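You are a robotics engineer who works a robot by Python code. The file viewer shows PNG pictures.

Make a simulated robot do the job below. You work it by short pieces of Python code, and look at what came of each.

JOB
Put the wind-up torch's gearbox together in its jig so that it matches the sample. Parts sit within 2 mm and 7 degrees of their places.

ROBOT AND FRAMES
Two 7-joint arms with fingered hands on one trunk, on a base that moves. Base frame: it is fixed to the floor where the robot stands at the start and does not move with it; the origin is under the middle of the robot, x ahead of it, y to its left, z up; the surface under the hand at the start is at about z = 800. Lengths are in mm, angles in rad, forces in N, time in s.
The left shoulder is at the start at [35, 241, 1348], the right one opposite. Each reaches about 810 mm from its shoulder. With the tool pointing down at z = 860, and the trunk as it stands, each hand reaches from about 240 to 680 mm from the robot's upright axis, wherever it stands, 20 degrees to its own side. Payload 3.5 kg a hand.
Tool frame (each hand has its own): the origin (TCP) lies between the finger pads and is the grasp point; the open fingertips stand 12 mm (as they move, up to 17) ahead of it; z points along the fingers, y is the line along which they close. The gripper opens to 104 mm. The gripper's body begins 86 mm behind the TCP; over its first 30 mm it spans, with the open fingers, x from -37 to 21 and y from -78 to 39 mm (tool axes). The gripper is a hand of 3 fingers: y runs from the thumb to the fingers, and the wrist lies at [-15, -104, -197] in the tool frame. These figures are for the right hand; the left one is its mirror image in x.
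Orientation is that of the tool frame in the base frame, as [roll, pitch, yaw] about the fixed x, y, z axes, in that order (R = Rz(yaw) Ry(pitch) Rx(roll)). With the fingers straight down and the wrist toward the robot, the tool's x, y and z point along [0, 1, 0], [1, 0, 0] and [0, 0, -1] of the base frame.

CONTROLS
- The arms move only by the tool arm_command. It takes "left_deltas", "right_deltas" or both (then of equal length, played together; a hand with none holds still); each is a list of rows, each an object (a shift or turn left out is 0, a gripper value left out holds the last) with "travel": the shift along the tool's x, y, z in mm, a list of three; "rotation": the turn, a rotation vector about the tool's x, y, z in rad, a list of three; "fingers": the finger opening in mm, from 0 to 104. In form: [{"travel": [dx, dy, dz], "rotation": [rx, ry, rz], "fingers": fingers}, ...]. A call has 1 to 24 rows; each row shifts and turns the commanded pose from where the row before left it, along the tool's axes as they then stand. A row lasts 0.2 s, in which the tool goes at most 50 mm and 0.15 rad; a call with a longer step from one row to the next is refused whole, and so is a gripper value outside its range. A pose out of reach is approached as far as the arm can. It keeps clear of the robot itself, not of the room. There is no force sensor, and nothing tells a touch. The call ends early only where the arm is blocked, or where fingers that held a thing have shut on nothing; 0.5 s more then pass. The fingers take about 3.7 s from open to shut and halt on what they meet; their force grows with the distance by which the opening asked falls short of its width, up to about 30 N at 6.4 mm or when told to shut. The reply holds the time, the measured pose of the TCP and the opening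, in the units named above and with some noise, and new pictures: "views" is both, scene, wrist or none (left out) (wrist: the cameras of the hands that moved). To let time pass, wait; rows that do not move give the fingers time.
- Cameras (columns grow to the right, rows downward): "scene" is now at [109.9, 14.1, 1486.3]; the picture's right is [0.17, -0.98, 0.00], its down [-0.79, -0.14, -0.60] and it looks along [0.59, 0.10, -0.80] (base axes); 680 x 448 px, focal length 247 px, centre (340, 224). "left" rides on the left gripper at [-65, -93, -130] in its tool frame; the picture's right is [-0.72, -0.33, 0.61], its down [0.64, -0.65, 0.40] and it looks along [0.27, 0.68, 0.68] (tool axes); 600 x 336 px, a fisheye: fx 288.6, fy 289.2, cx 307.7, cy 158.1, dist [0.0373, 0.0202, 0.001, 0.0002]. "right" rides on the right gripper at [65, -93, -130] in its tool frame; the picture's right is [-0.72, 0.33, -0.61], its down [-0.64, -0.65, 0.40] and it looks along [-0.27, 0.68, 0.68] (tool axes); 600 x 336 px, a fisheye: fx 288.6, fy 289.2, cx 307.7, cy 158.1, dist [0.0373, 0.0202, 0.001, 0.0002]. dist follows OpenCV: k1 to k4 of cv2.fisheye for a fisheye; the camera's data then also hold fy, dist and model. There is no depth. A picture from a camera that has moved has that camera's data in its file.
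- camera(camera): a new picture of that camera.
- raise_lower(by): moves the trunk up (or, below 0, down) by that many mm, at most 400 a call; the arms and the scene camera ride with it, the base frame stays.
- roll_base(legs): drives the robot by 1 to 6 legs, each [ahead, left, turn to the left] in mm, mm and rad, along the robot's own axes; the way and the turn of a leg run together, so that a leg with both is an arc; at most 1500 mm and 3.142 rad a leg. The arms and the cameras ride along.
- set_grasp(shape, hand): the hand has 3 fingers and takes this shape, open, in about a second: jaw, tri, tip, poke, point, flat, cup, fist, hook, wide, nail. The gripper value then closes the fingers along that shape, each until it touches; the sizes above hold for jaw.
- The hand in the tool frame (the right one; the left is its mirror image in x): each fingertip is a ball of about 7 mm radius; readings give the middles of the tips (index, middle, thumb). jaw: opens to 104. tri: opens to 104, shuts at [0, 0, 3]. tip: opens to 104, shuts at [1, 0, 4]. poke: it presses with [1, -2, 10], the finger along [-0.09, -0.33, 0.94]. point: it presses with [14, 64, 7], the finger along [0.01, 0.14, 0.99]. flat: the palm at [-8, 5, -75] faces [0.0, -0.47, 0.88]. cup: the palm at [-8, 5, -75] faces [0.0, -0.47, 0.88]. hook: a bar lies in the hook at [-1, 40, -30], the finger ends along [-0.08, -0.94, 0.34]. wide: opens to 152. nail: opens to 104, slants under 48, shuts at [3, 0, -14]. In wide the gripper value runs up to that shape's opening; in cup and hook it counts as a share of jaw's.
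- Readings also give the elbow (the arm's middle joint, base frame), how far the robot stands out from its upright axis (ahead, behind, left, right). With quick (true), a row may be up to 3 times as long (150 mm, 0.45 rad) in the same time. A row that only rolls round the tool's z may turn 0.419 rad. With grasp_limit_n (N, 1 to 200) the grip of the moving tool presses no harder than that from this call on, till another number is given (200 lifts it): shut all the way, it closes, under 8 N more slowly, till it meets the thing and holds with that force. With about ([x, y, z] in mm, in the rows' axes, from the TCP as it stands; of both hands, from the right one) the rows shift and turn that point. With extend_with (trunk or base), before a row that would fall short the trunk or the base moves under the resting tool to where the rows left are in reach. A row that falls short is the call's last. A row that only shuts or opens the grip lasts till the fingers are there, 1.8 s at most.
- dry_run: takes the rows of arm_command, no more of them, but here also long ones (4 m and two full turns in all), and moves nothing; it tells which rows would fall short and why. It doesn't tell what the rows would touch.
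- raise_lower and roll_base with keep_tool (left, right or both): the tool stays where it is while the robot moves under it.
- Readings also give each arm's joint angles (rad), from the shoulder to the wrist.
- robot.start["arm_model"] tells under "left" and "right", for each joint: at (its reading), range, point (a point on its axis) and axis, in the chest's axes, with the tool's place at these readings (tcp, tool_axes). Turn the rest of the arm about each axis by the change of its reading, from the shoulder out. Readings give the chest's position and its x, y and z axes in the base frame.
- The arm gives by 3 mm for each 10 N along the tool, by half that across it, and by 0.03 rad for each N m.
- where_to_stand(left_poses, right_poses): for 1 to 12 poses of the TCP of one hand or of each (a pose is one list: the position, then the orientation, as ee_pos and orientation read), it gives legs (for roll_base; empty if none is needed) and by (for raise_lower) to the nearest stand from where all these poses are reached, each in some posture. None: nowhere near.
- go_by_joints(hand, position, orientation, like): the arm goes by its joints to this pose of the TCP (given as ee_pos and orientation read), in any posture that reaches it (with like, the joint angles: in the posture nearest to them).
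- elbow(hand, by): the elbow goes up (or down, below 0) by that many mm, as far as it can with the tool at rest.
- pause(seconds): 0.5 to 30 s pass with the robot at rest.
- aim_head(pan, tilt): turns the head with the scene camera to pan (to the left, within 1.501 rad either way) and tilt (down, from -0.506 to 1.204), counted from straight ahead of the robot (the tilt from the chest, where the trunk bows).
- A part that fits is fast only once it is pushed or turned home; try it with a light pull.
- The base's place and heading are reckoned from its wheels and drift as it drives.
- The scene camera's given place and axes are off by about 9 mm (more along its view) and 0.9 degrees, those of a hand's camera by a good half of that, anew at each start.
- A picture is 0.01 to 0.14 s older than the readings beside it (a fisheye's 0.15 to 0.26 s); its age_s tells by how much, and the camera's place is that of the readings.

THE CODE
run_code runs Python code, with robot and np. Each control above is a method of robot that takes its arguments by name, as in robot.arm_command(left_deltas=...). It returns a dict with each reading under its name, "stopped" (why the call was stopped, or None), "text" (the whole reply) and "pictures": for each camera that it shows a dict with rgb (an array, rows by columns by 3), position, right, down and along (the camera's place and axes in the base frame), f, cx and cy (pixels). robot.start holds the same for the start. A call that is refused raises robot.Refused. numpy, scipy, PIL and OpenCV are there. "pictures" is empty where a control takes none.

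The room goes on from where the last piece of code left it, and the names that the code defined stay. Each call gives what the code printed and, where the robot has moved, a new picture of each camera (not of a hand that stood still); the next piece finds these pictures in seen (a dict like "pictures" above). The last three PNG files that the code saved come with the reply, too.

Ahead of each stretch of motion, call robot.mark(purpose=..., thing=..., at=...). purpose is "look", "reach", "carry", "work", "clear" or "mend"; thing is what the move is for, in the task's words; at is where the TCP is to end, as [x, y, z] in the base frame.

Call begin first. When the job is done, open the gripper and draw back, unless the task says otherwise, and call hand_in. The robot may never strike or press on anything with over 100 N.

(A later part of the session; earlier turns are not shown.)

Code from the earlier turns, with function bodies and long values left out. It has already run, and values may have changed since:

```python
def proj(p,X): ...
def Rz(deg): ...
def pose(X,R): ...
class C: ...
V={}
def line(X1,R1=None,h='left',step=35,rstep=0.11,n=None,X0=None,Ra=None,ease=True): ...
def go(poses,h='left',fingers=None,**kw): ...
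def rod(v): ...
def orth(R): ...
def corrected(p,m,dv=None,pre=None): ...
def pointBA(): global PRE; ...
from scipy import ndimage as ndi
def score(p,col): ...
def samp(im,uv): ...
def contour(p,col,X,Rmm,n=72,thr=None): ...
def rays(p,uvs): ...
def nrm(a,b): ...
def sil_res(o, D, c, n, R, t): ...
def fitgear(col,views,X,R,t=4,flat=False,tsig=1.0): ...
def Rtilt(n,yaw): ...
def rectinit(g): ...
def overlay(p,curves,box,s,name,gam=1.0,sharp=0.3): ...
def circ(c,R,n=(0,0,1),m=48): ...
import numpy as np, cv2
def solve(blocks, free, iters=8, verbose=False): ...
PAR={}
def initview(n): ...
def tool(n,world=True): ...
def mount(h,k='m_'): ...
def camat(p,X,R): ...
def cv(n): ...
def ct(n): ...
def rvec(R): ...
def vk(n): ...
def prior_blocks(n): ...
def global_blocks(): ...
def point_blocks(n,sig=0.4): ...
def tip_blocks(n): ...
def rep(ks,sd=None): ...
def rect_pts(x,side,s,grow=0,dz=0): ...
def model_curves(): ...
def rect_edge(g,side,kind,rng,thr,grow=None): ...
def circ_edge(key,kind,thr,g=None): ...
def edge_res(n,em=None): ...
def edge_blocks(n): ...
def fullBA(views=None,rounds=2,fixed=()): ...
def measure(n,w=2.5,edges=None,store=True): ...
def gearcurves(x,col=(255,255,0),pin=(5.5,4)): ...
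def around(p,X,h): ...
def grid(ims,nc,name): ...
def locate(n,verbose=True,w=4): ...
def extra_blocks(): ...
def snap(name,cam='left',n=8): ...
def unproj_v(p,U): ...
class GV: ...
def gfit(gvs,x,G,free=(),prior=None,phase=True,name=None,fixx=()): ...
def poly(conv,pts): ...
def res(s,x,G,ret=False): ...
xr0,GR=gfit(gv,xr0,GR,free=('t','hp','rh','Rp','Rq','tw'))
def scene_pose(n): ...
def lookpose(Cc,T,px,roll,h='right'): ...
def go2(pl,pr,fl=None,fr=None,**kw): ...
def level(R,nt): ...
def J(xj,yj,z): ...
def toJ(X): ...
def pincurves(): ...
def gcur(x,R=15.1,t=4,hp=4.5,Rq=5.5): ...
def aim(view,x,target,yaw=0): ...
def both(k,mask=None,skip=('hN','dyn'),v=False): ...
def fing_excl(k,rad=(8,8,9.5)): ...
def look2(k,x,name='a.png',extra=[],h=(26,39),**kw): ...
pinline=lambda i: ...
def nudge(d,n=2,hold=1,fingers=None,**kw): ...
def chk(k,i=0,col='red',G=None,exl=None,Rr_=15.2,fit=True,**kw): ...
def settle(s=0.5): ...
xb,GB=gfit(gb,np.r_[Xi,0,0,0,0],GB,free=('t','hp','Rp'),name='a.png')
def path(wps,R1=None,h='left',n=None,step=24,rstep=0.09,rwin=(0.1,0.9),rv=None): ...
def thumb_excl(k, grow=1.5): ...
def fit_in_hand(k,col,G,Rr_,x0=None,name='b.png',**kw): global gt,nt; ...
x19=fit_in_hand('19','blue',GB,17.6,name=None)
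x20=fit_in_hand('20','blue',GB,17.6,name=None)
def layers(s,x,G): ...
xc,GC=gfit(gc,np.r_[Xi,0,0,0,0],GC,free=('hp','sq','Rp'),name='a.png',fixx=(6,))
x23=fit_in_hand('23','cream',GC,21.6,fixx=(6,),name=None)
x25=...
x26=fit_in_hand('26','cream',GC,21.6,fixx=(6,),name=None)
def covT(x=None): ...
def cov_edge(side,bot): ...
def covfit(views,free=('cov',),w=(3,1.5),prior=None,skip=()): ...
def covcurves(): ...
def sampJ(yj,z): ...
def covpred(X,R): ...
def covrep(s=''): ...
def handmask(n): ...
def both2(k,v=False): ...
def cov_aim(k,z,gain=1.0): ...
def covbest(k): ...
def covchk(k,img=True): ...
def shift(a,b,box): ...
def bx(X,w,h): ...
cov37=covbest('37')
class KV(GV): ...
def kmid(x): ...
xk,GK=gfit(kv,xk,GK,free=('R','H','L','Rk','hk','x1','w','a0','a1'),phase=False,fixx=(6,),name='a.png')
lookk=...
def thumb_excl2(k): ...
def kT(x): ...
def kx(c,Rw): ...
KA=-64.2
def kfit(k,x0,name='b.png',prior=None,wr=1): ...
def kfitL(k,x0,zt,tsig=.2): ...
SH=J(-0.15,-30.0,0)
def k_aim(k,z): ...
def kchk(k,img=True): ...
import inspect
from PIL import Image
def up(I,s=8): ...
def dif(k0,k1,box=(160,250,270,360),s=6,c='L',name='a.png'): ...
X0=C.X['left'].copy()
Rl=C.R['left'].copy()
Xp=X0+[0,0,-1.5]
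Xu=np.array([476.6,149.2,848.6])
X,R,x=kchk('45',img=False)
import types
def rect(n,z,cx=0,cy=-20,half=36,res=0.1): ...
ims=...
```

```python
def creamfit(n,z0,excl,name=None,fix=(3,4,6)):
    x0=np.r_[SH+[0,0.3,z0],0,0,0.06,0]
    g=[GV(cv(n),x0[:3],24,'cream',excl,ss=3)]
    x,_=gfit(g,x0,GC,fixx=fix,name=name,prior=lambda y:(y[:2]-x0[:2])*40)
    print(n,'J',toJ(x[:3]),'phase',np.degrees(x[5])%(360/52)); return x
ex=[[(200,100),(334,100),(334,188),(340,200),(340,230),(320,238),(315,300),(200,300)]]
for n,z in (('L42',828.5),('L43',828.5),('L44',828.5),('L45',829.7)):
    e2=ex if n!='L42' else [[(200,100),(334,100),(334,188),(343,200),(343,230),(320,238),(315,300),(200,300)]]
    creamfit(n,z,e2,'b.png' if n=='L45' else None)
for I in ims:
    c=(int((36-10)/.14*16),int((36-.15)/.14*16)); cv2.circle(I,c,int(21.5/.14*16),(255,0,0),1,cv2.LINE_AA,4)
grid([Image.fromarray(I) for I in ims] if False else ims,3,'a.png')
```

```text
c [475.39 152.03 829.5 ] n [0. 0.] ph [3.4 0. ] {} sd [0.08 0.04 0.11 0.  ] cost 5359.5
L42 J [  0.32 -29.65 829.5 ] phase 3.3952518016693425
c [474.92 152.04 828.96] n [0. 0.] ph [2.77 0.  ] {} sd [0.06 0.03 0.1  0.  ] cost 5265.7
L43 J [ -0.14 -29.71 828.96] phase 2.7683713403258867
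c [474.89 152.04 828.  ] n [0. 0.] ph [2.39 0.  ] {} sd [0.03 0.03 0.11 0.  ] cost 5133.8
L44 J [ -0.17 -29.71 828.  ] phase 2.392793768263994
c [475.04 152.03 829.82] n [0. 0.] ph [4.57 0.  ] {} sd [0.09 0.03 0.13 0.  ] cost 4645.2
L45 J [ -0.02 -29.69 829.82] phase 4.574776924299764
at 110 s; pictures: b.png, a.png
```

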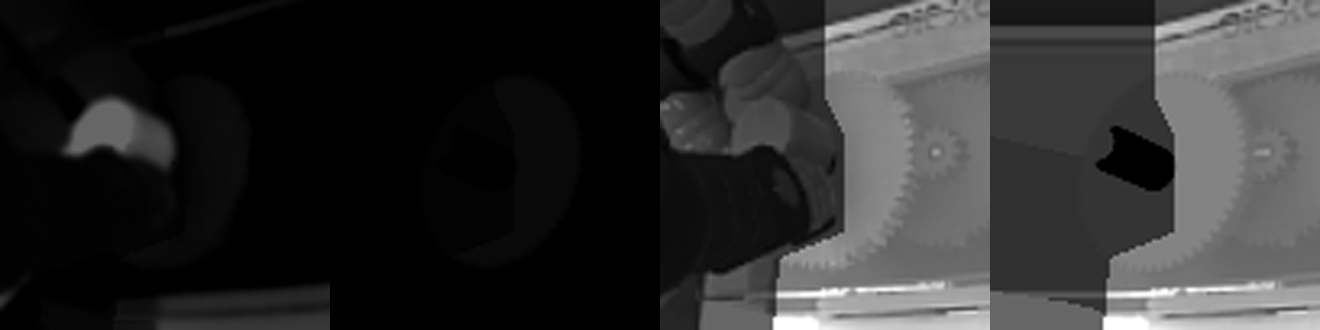

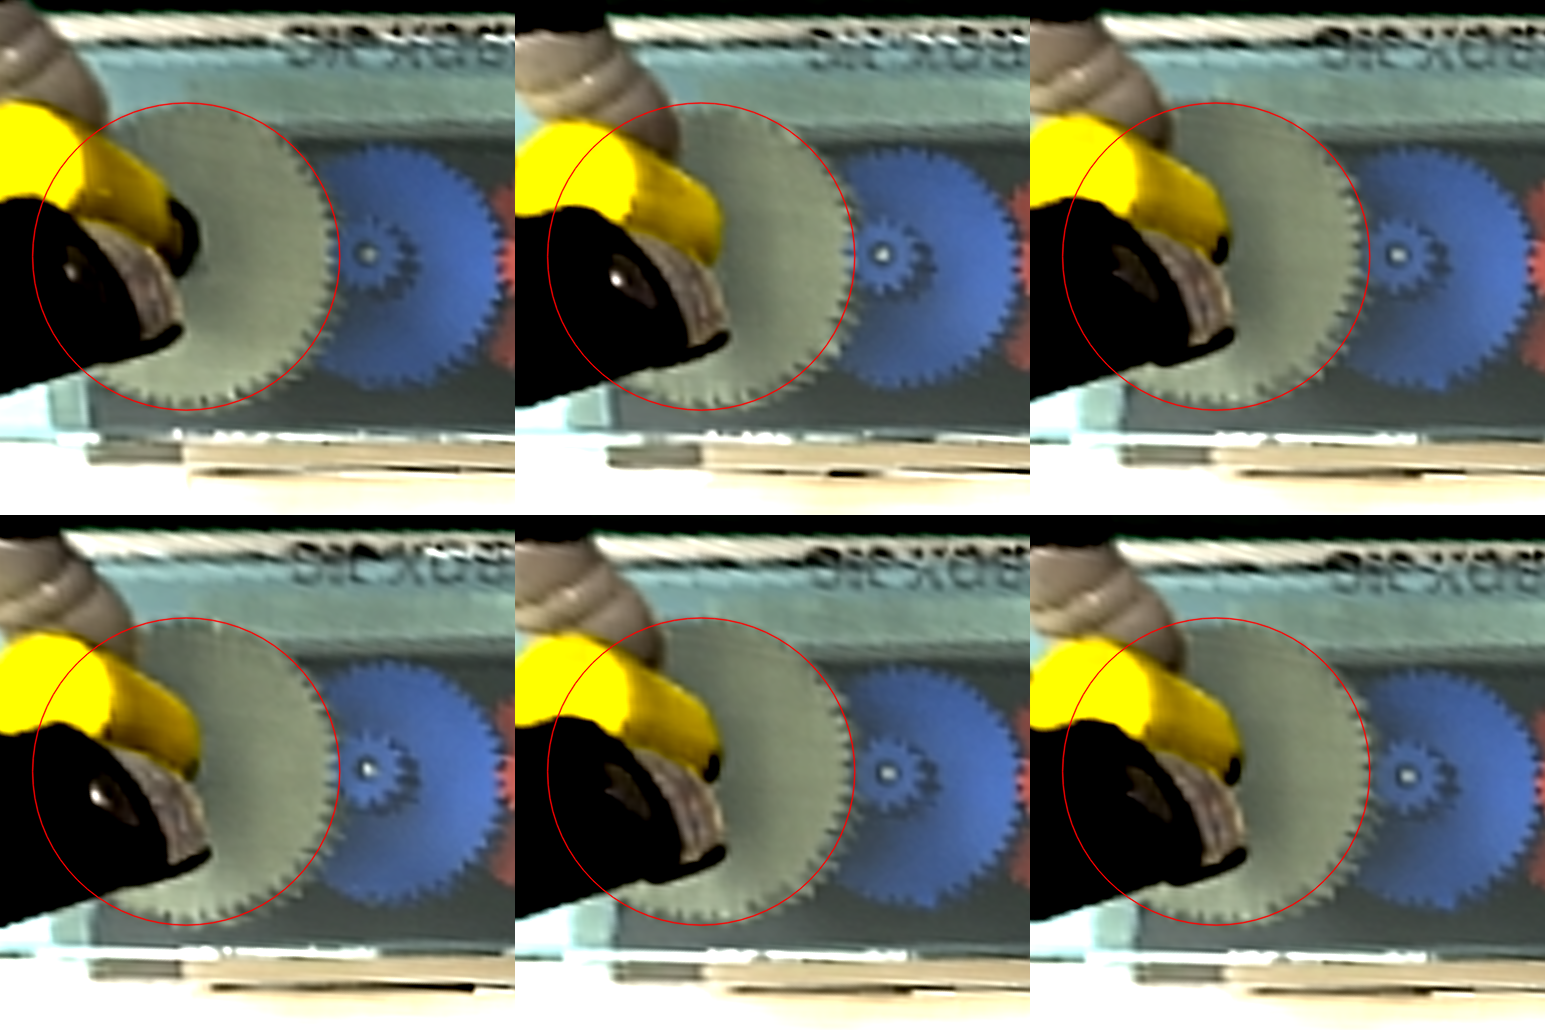

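```python
class GV2(GV):
    def res(s,x,G,ret=False):
        Ls=s.layers(x,G); im=s.im
        ch={'red':im[...,0]-im[...,1],'blue':im[...,2]-im[...,1],'cream':im[...,0]-im[...,2]}[s.col]
        Lc=cv2.GaussianBlur(Ls,(0,0),.9); lum=im@[.3,.59,.11]
        if not hasattr(s,'bg'): s.setbg(Ls)
        m=s.band; yy,xx=np.mgrid[:m.shape[0],:m.shape[1]]/m.shape[0]-.5
        B1=np.stack([1-Lc[...,3]],-1);y=ch-Lc[...,3]*s.bgc;co=np.linalg.lstsq(B1[m],y[m],rcond=None)[0];r1=(B1@co-y)
        B2=np.stack([Ls[...,1],Ls[...,1]*xx,Ls[...,1]*yy,Ls[...,1]*yy*yy,Ls[...,2],Ls[...,2]*yy],-1);y=lum-Ls[...,3]*s.bg;c2=np.linalg.lstsq(B2[m],y[m],rcond=None)[0];r2=(B2@c2-y)
        if ret: return (ch+r1*m+50)*2,(ch+50)*2,(lum+r2*m-70)*3,(lum-70)*3
        return np.r_[r1[m],r2[m]]/3*s.wt
    def setbg(s,Ls):
        im=s.im;ch={'red':im[...,0]-im[...,1],'blue':im[...,2]-im[...,1],'cream':im[...,0]-im[...,2]}[s.col]
        lum=s.im@[.3,.59,.11];fg=Ls[...,3]<.9;bad=ndi.binary_dilation(fg,iterations=1)|~s.m
        i=ndi.distance_transform_edt(bad,return_distances=False,return_indices=True); s.bg=lum[i[0],i[1]]
        bad=ndi.binary_dilation(fg,iterations=2)|~s.m
        i=ndi.distance_transform_edt(bad,return_distances=False,return_indices=True);s.bgc=ch[i[0],i[1]]
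        s.band=s.m&ndi.binary_dilation(fg,iterations=2)&~ndi.binary_erosion(fg,iterations=8)
def cf2(n,z0,name=None,tsig=.05,xysig=.15):
    x0=np.r_[SH+[0,0.1,z0],0,0,0.06,0]
    g=[GV2(cv(n),x0[:3],24,'cream',[[(200,100),(332,100),(332,188),(340,200),(340,230),(320,238),(315,300),(200,300)]],ss=3)]
    pr=lambda y:np.r_[np.repeat((y[:2]-x0[:2])/xysig,9),np.repeat(y[3:5]/tsig,9)]
    import io,contextlib
    with contextlib.redirect_stdout(io.StringIO()):
        x,_=gfit(g,x0,GC,fixx=(6,),prior=pr); x,_=gfit(g,x,GC,fixx=(6,),prior=pr,phase=False,name=name)
    print(n,'J',toJ(x[:3]),'tilt',np.degrees(x[3:5]),'phase',round(np.degrees(x[5])%(360/52),2)); return x
for n,z in (('L40',828.5),('L41',828.5),('L42',828.5),('L43',828.5),('L44',828.5),('L45',828.5),('L45',830.8)):
    try: cf2(n,z,'b.png' if n=='L45' else None)
    except Exception as e: print(n,e)
ims=[np.clip((rect(n,z,cy=10,half=32,res=.125)-60)*2.6,0,255).astype(np.uint8) for n,z in (('L41',824.2),('L44',824.2),('L45',824.2))]
ims+=[np.clip(128+2*(ims[j].astype(float)-ims[i]),0,255).astype(np.uint8) for i,j in((0,1),(1,2),(0,2))]
grid(ims,3,'a.png')
```

```text
L40 J [ -0.48 -30.18 828.77] tilt [-0.36 -1.8 ] phase 2.67
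L41 J [ -0.38 -30.29 828.68] tilt [-0.74 -1.44] phase 2.91
L42 J [ -0.37 -30.43 828.39] tilt [-1.15 -2.05] phase 2.93
L43 J [ -0.21 -30.18 828.98] tilt [-1.7  -1.36] phase 3.38
L44 J [ -0.24 -29.95 828.61] tilt [-3.58 -0.78] phase 2.44
L45 J [ -0.3  -29.96 830.63] tilt [-3.02 -0.88] phase 3.25
L45 J [ -0.31 -29.98 830.6 ] tilt [-2.99 -0.89] phase 3.23
at 110 s; pictures: b.png, a.png
```

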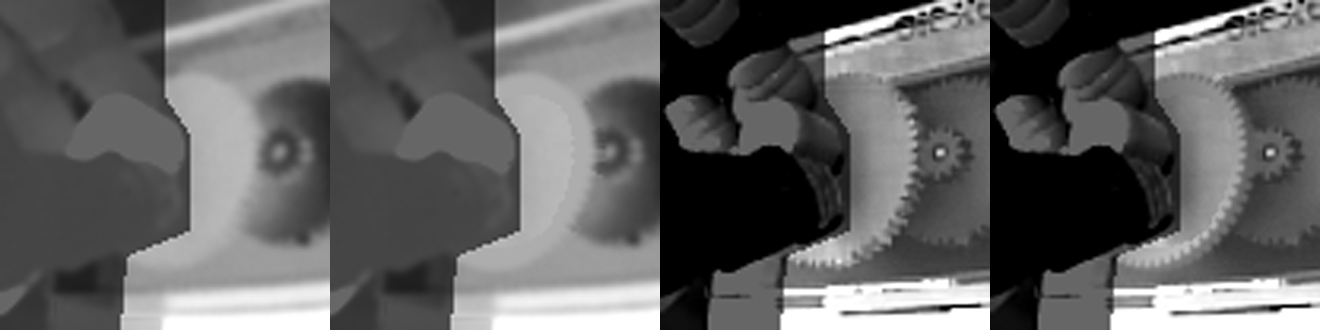

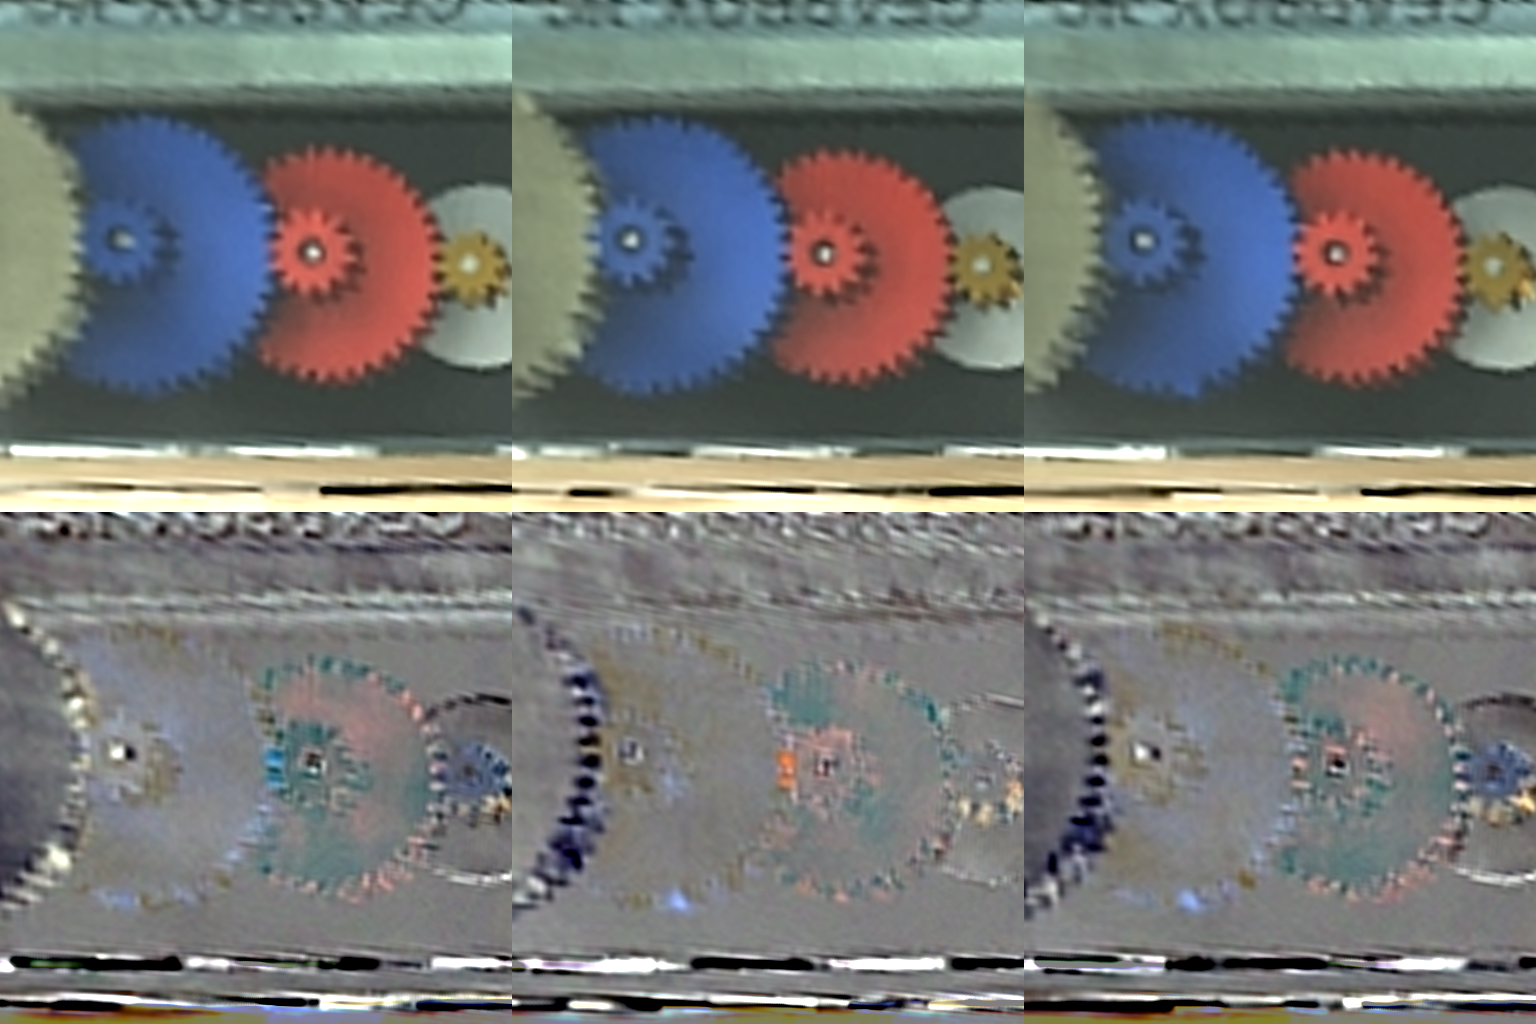

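```python
for i in range(27,46):
    n='L%d'%i
    try:
        X,R=tool(n); print(n,'cmd',V[n]['cmdX'],'off',X-V[n]['cmdX'],'read',np.array(V[n]['r']['left_ee_pos'])-V[n]['cmdX'])
    except Exception as e: print(n,repr(e))
import io,contextlib
for k in ('40','41','42','43','44','45'):
    PAR['cov']=cov37.copy(); V['L'+k]['nocol']=True
    print(k,end=' '); 
    with contextlib.redirect_stdout(io.StringIO()): covbest(k)
    covrep()
```

```text
L27 cmd [588.44 116.17 824.7 ] off [-2.06  1.68 -0.93] read [-1.04  1.03 -1.  ]
L28 cmd [589.24 116.17 825.5 ] off [-1.92  1.82 -0.67] read [-1.04  1.53 -1.  ]
L29 cmd [481.32 180.69 872.23] off [-0.58  1.05 -0.62] read [ 0.58  1.51 -0.73]
L30 cmd [480.31 180.31 844.74] off [-1.14  1.53 -0.18] read [-0.91  1.99 -0.34]
L31 cmd [481.   179.5  841.61] off [-0.84  1.35  0.14] read [0.   1.7  0.29]
L32 cmd [480.27 179.57 832.43] off [-0.98  0.75 -0.66] read [-0.97  0.83  0.07]
L33 cmd [480.49 179.9  826.71] off [-0.98  0.93  1.86] read [-1.19  0.3   1.99]
L34 cmd [480.49 179.9  822.71] off [-0.73  1.3   4.73] read [0.81 1.1  4.69]
L35 cmd [480.49 179.9  829.54] off [-0.58  1.48 -0.47] read [ 0.91  1.9  -0.04]
L36 cmd [480.49 179.9  831.04] off [-0.37  0.85 -0.03] read [ 0.71  1.   -0.54]
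L37 cmd [480.19 179.9  826.24] off [-0.7   1.15  1.95] read [0.21 1.3  1.96]
L38 cmd [564.96 -27.57 823.79] off [-1.57  1.63  0.27] read [-0.96  1.17  0.91]
L39 cmd [564.96 -27.57 823.19] off [-1.62  1.63 -0.11] read [-0.56  0.67  0.41]
L40 cmd [477.16 149.01 861.75] off [-1.16  1.61 -0.13] read [-0.86  1.69 -0.05]
L41 cmd [476.86 148.38 856.97] off [-0.61  1.42 -0.03] read [-1.16  0.82  0.33]
L42 cmd [476.41 148.63 851.77] off [-1.06  1.31  0.07] read [-1.01  1.97  0.13]
L43 cmd [476.71 148.66 846.37] off [-1.26  1.08  1.14] read [-1.91  2.04  1.83]
L44 cmd [476.86 148.66 841.97] off [-1.13  0.56  3.99] read [-0.76 -0.26  4.63]
L45 cmd [476.6 149.2 848.6] off [-0.9   0.05  0.02] read [-1.1 -0.1 -0.4]
40  top J [ -0.47  -0.19 834.39] bottom J [ -1.26  -0.19 809.91] hole J [ -0.45 -29.64 834.39] tilt [0.29 1.8 ] yaw err 0.05628877191790593
41  top J [ -0.6   -0.27 833.81] bottom J [ -1.22   0.06 809.32] hole J [ -0.65 -29.72 833.41] tilt [0.99 1.3 ] yaw err -0.08743751016018564
42  top J [  0.54   0.78 839.66] bottom J [ -0.21   1.08 815.18] hole J [  0.49 -28.67 839.3 ] tilt [0.96 1.62] yaw err -0.07572534204410886
43  top J [  0.38   0.62 838.64] bottom J [ -0.3    1.   814.15] hole J [  0.31 -28.83 838.18] tilt [1.12 1.45] yaw err -0.1336353672066366
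44  top J [  0.42   0.53 838.31] bottom J [ -0.33   0.85 813.83] hole J [  0.38 -28.92 837.92] tilt [1.03 1.63] yaw err -0.06511380955544155
45  top J [  0.64   0.67 839.11] bottom J [ -0.09   0.99 814.62] hole J [  0.58 -28.78 838.72] tilt [1.02 1.57] yaw err -0.09899576283964961
at 110 s; pictures: none, as the robot has not moved
```

```python
robot.mark(purpose='work',thing='crank',at=[476.75,148.1,851.7])
nudge([0.15,-1.1,3.1],n=4,hold=0,fingers=0,grasp_limit_n=10)
settle()
X,R,x=kchk('46',img=False)
x46=kfit('46',x,name=None)
cf2('L46',828.5);cf2('L46',832.5)
dif('45','46',(110,300,260,540),2); dif('45','46',(165,235,100,165),8,'R','b.png')
ims=[np.clip((rect(n,z,cy=-10,half=42,res=.16)-60)*2.6,0,255).astype(np.uint8) for n,z in (('L44',824.2),('L45',824.2),('L46',824.2))]
ims+=[np.clip(128+2*(ims[j].astype(float)-ims[i]),0,255).astype(np.uint8) for i,j in((0,1),(1,2),(0,2))]
grid(ims,3,'c.png')
```

```text
t 111.5 stop None pos [474.4, 150.5, 850.9] cmd [476.75 148.1  851.7 ] d [-2.35  2.4  -0.8 ] rot err deg [-0.12 -0.08  0.09] w 8.3 tips [[-5.0, 11.6, 4.6], [11.5, 8.8, 4.1], [-1.9, -13.4, 3.3]] q [0.89, 0.405, -1.354, 1.08, 1.63, -1.518, -2.199]
TCP [475.28 149.21 851.1 ] off cmd [-1.47  1.11 -0.6 ] rot [-0.12 -0.02  0.08] Rcam [ 399.21 -289.33 1085.41]
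pred [ -0.43  -0.76 853.55] [ -0.14   0.18 -64.22]
c [474.32 152.26 853.63] n [-2.5 -1.2] ph [-56.7   0. ] {} sd [0.06 0.06 0.08 0.   0.   0.  ] cost 6661.9
in tool [-3.06 -0.17 -2.7 ] was [-1.83  0.2  -2.54]
top J [ -0.77 -29.58 853.63] bottom J [ -0.27 -29.23 841.14]
L46 J [ -0.62 -30.   834.94] tilt [-7.54 -2.36] phase 0.92
L46 J [ -0.58 -29.97 835.23] tilt [-8.   -0.87] phase 1.26
at 112 s; pictures: scene, a.png, b.png, c.png
```

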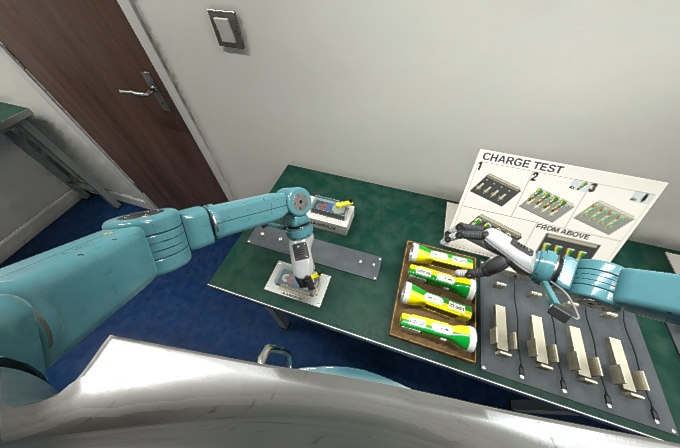

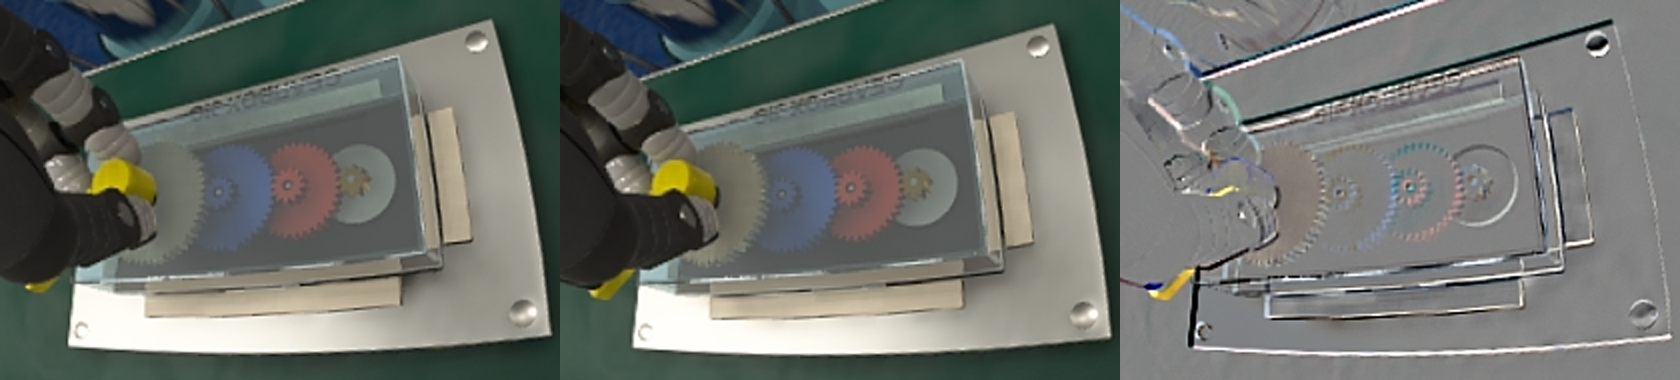

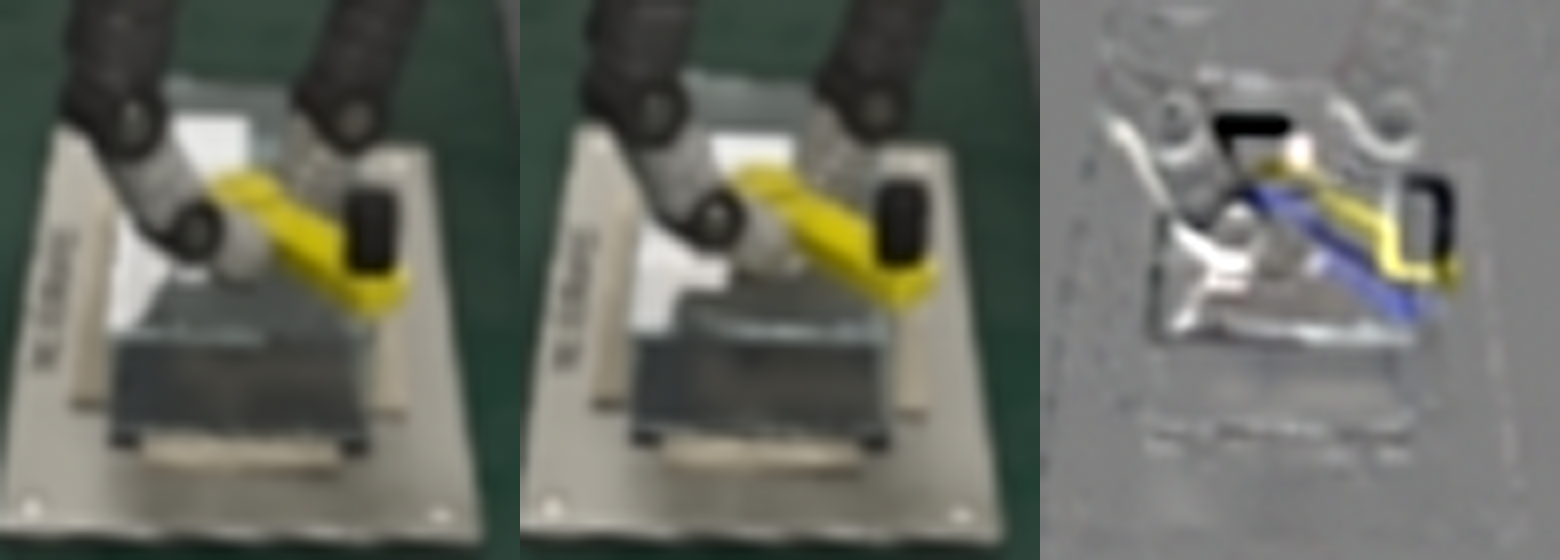

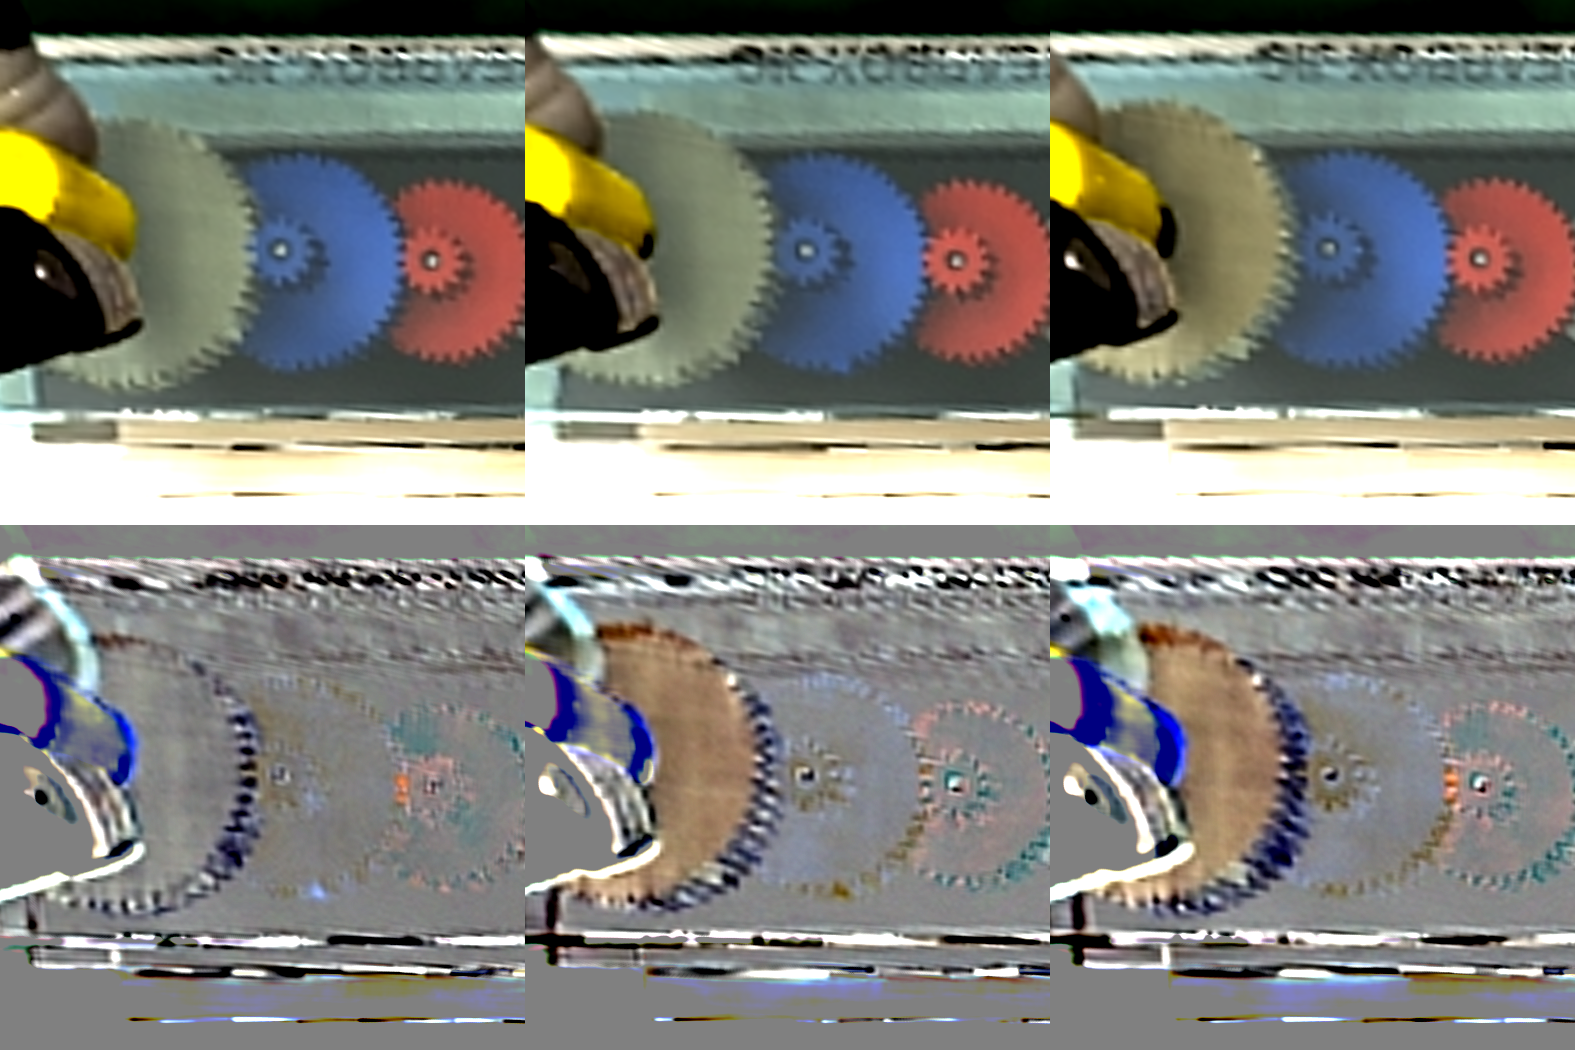

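```python
D=Rz(-6.8)
print(D)
hub=np.array([474.8,151.75,0]);Xt=X.copy()
dxy=(hub+D@(Xt-hub))-Xt
Xn=C.X['left']+dxy+[0.35,0.1,0];Xn[2]=846.6
robot.mark(purpose='work',thing='crank',at=list(map(float,Xn)))
go(line(Xn,D@C.R['left'],n=5),fingers=0,grasp_limit_n=5)
settle()
X,R,x=kchk('47',img=False)
x0=np.r_[SH+[0,0,849.6],0,0,np.radians(-63),0]
x47=kfit('47',x0,name='b.png')
cf2('L47',828.5)
lookk('47',np.r_[SH+[0,0,849.15],0,0,np.radians(KA),0])
```

```text
[[ 0.99  0.12  0.  ]
 [-0.12  0.99 -0.  ]
 [-0.    0.    1.  ]]
t 113.7 stop None pos [475.7, 149.0, 847.1] cmd [476.8  148.16 846.6 ] d [-1.1   0.84  0.5 ] rot err deg [-0.07 -0.05  0.3 ] w 9.7 tips [[-5.6, 10.7, 5.0], [10.6, 9.9, 3.3], [0.3, -14.2, 3.3]] q [0.908, 0.356, -1.382, 1.019, 1.604, -1.567, -2.297]
TCP [475.48 149.12 847.07] off cmd [-1.31  0.96  0.47] rot [0.08 0.05 0.21] Rcam [ 399.22 -289.32 1085.34]
pred [ -0.01  -0.78 849.53] [ -0.07  -0.   -70.89]
c [476.46 152.17 850.36] n [ 1.3 -1.9] ph [-69.   0.] {} sd [0.06 0.05 0.07 0.   0.   0.  ] cost 6707.1
in tool [-2.52 -1.64 -3.47] was [-1.83  0.2  -2.54]
top J [  1.37 -29.34 850.36] bottom J [  1.03 -28.98 837.87]
L47 J [ -0.12 -30.33 829.07] tilt [ 0.8  -2.08] phase 2.57
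at 114 s; pictures: scene, left, b.png, a.png
```

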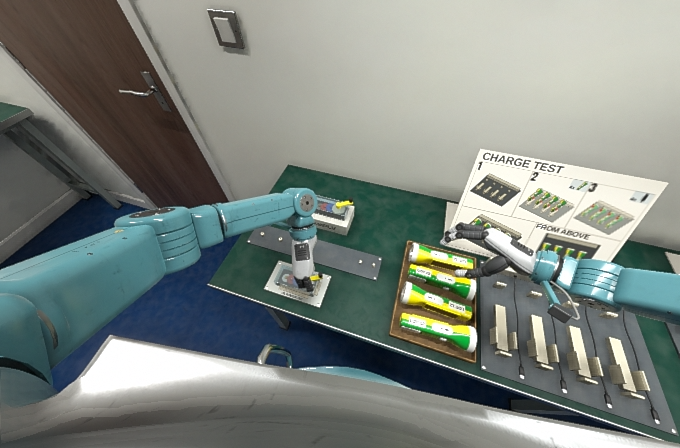

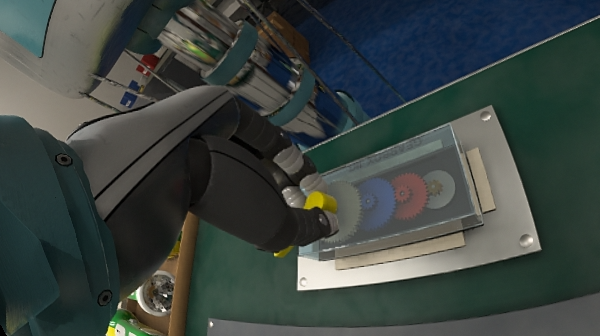

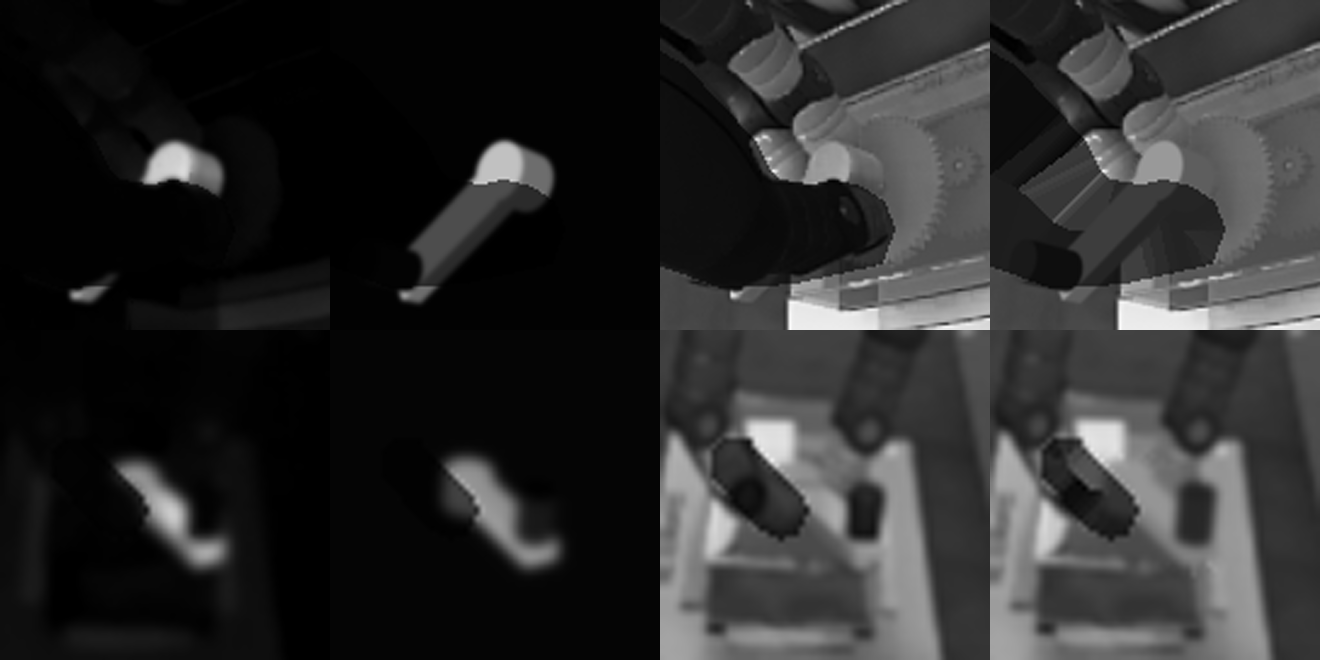

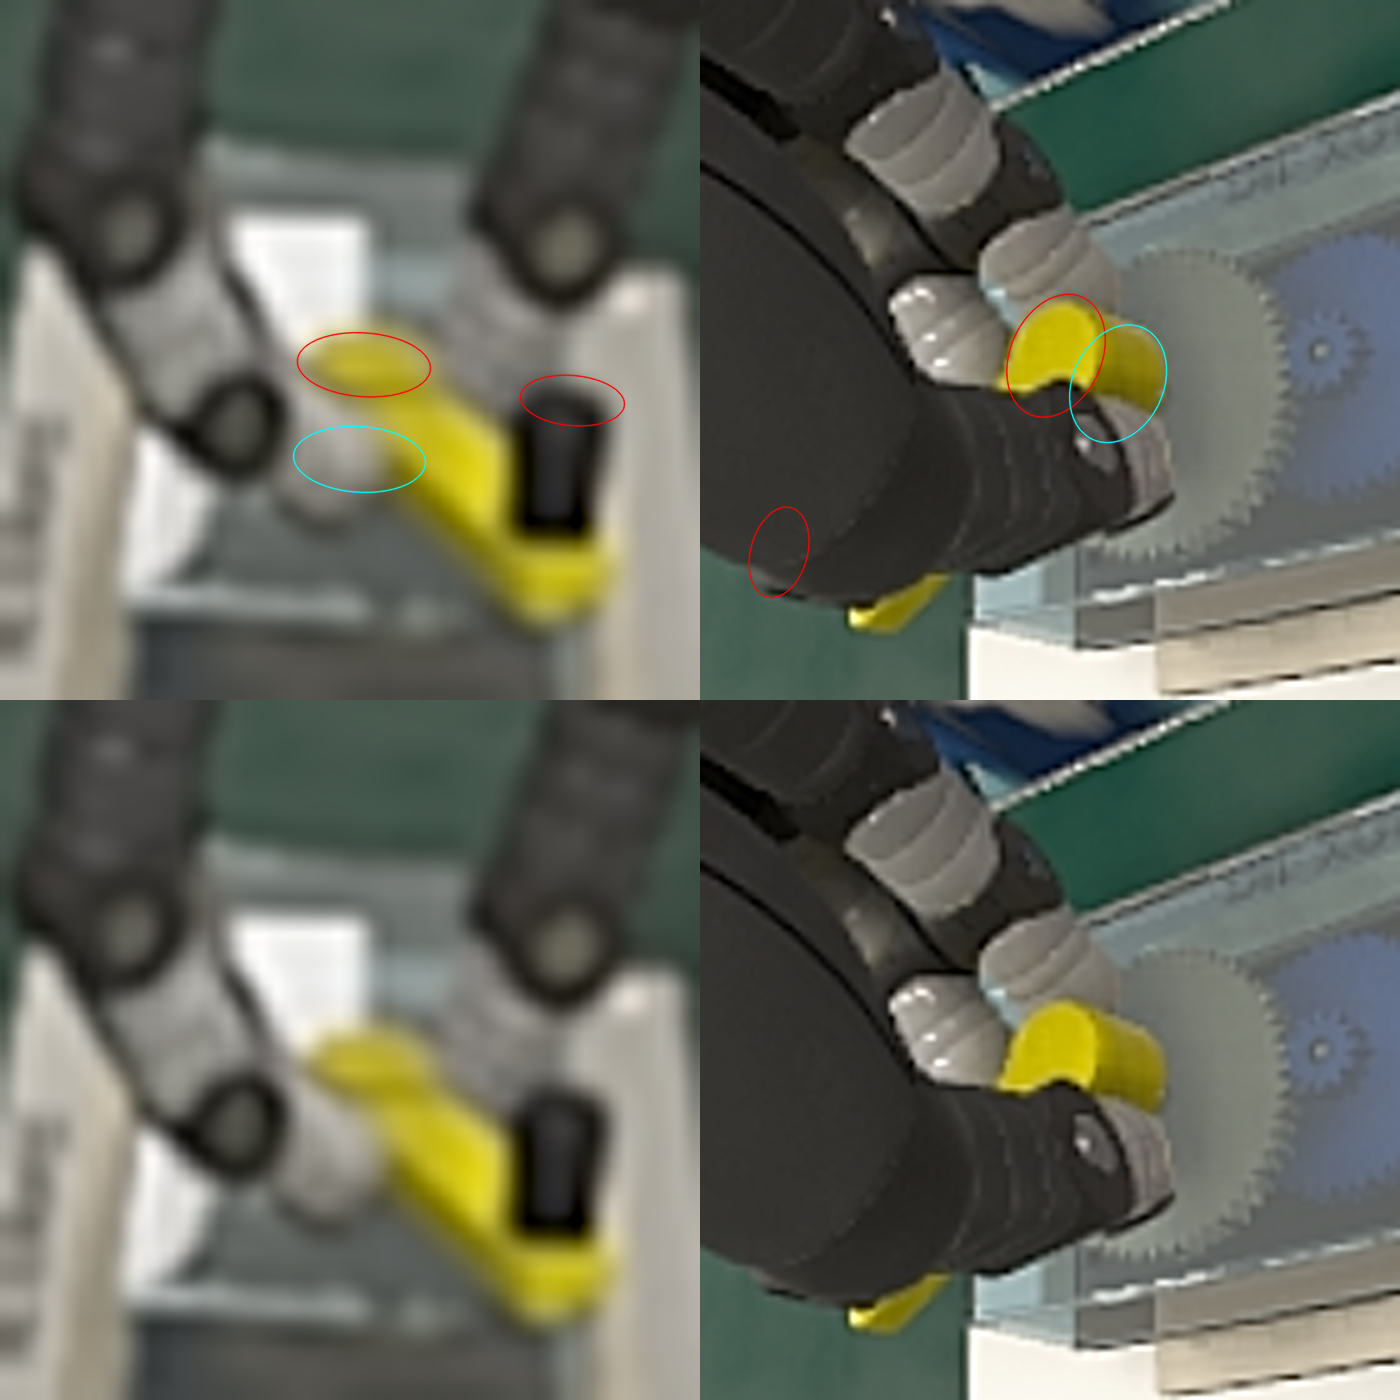

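```python
D=Rz(5.3);Xt=X.copy()
dxy=(hub+D@(Xt-hub))-Xt
Xn=C.X['left']+dxy+[-0.6,0.1,0];Xn[2]=846.7
robot.mark(purpose='work',thing='crank',at=list(map(float,Xn)))
go(line(Xn,D@C.R['left'],n=3))
settle()
X,R,x=kchk('48',img=False)
x48=kfit('48',x0,name=None)
cf2('L48',828.5)
lookk('48',np.r_[SH+[0,0,849.15],0,0,np.radians(KA),0])
```

```text
t 115.1 stop None pos [475.9, 149.1, 847.1] cmd [476.44 148.34 846.7 ] d [-0.54  0.76  0.4 ] rot err deg [ 0.22 -0.01 -0.13] w 9.7 tips [[-5.6, 10.7, 5.0], [10.6, 9.9, 3.3], [0.3, -14.2, 3.3]] q [0.892, 0.382, -1.356, 1.045, 1.616, -1.534, -2.232]
TCP [475.81 149.2  847.2 ] off cmd [-0.63  0.87  0.5 ] rot [ 0.1   0.08 -0.08] Rcam [ 399.2  -289.34 1085.37]
pred [  0.16  -0.76 849.66] [ -0.05  -0.04 -65.88]
c [476.32 152.09 850.37] n [ 0.4 -2.4] ph [-63.74   0.  ] {} sd [0.06 0.06 0.08 0.   0.   0.  ] cost 6739.5
in tool [-2.37 -1.37 -3.34] was [-1.83  0.2  -2.54]
top J [  1.23 -29.44 850.37] bottom J [  1.06 -28.93 837.89]
L48 J [ -0.11 -30.15 829.2 ] tilt [ 0.92 -3.58] phase 0.35
at 116 s; pictures: scene, left, a.png
```

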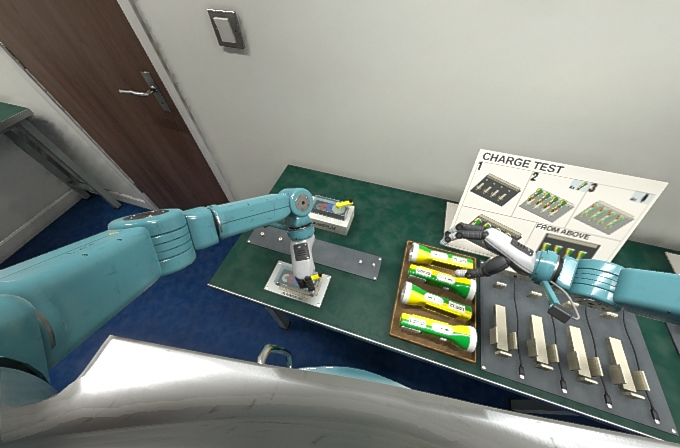

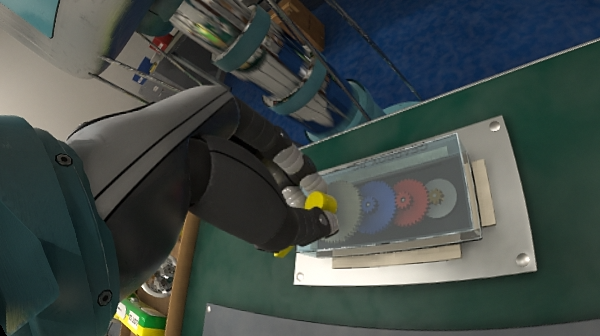

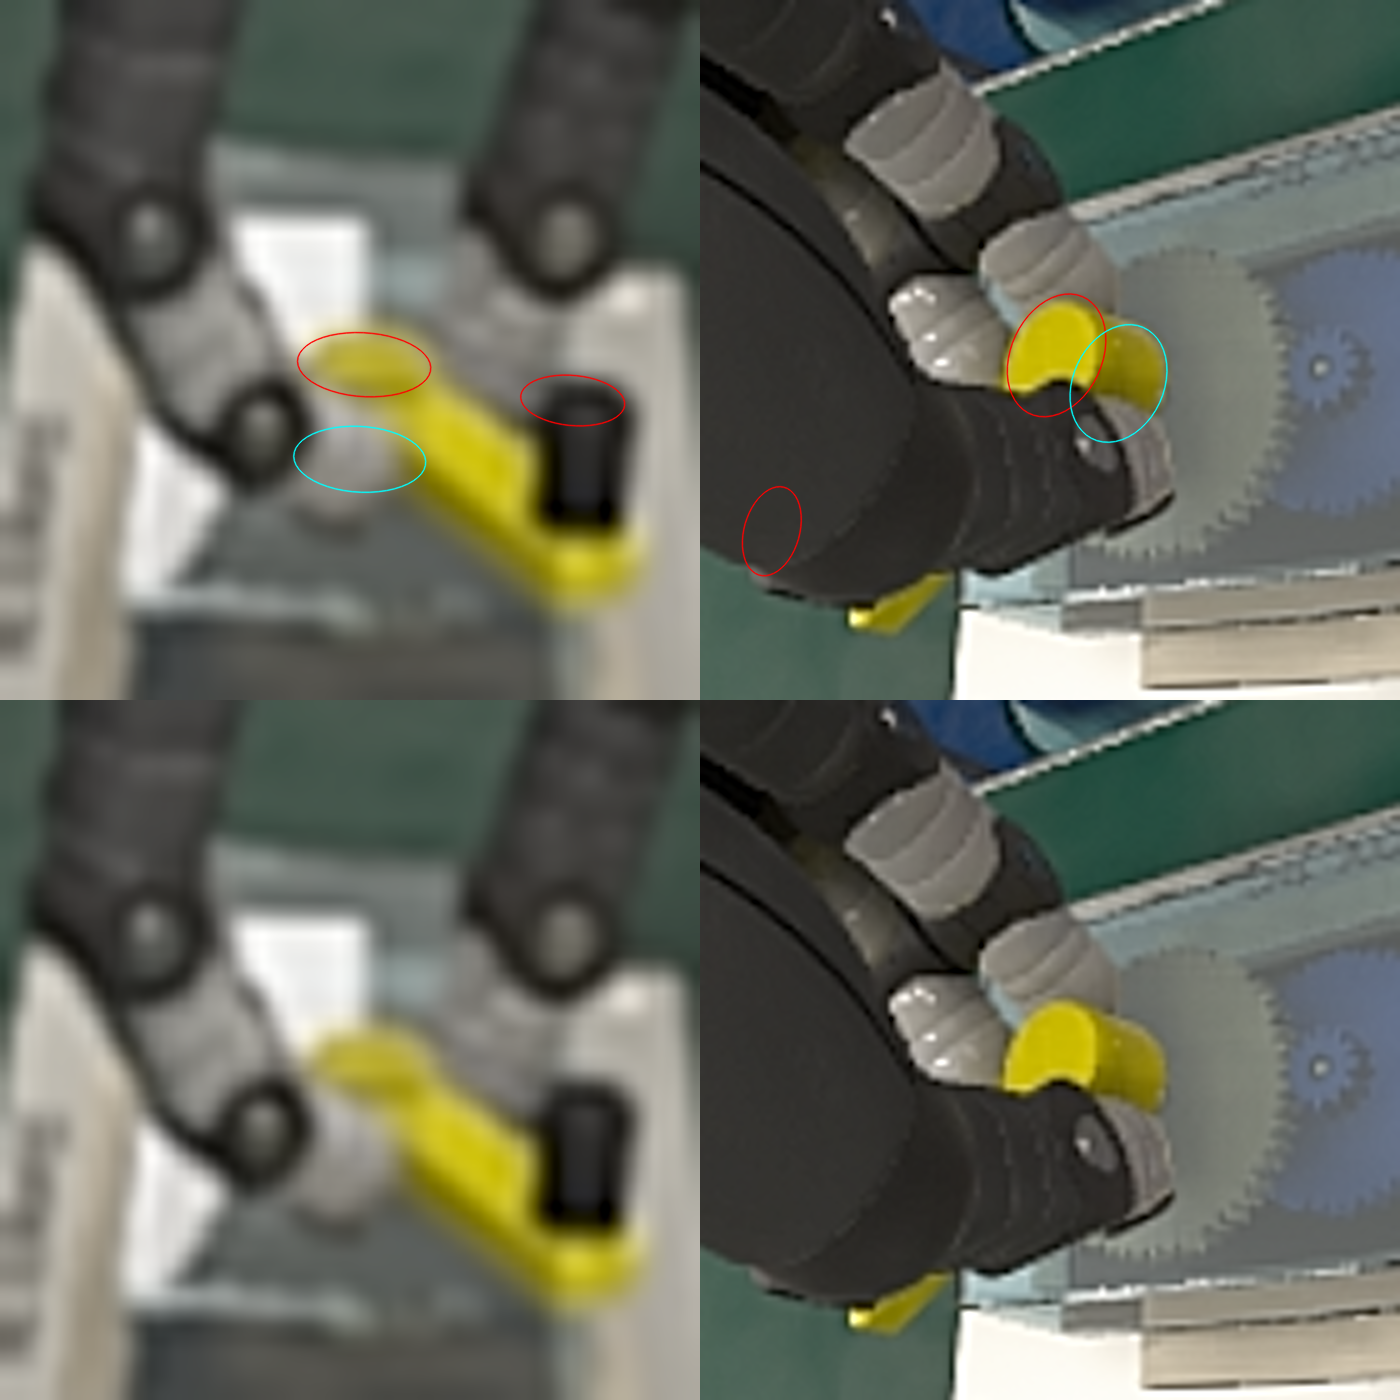

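```python
X0=C.X['left'].copy();Rl=C.R['left'].copy();Xu=X0+[0,0,45]
robot.mark(purpose='clear',thing='crank',at=list(map(float,Xu)))
ps=[(X0+[0,0,.3],Rl),(X0+[0,0,.7],Rl),(X0+[0,0,1.0],Rl),(X0+[0,0,1.5],Rl),(X0+[0,0,2.5],Rl)]+line(Xu,Rl,n=5,X0=X0+[0,0,2.5])
go(ps,fingers=34)
settle()
X,R=both('49',skip=('dyn','c','h'))
tm=thumb_excl2('49')[0]
xt=np.r_[SH+[0,0,849.15],0,0,np.radians(KA),0]
x49,_=gfit([KV(cv('L49'),kmid(xt),30,'y',[tm],ss=2),KV(cv('R49'),kmid(xt),30,'y')],xt,GK,phase=False,fixx=(6,),name='b.png')
print(toJ(x49[:3]))
lookk('49',xt)
```

```text
t 119.0 stop None pos [475.5, 149.2, 891.6] cmd [476.44 148.34 891.7 ] d [-0.94  0.86 -0.1 ] rot err deg [ 0.11 -0.05 -0.01] w 32.9 tips [[-6.3, 23.8, 3.8], [11.5, 23.8, 4.2], [-0.1, -25.4, 3.1]] q [0.944, 0.464, -1.354, 1.234, 1.663, -1.576, -2.11]
TCP [475.29 149.07 891.61] off cmd [-1.15  0.74 -0.09] rot [ 0.1   0.1  -0.13] Rcam [ 399.19 -289.33 1085.35]
c [475.49 150.63 848.93] n [-2.2 -4.6] ph [-62.64   0.  ] {} sd [0.03 0.03 0.05 0.   0.   0.  ] cost 3406.2
[  0.64 -31.01 848.93]
at 120 s; pictures: scene, left, b.png, a.png
```

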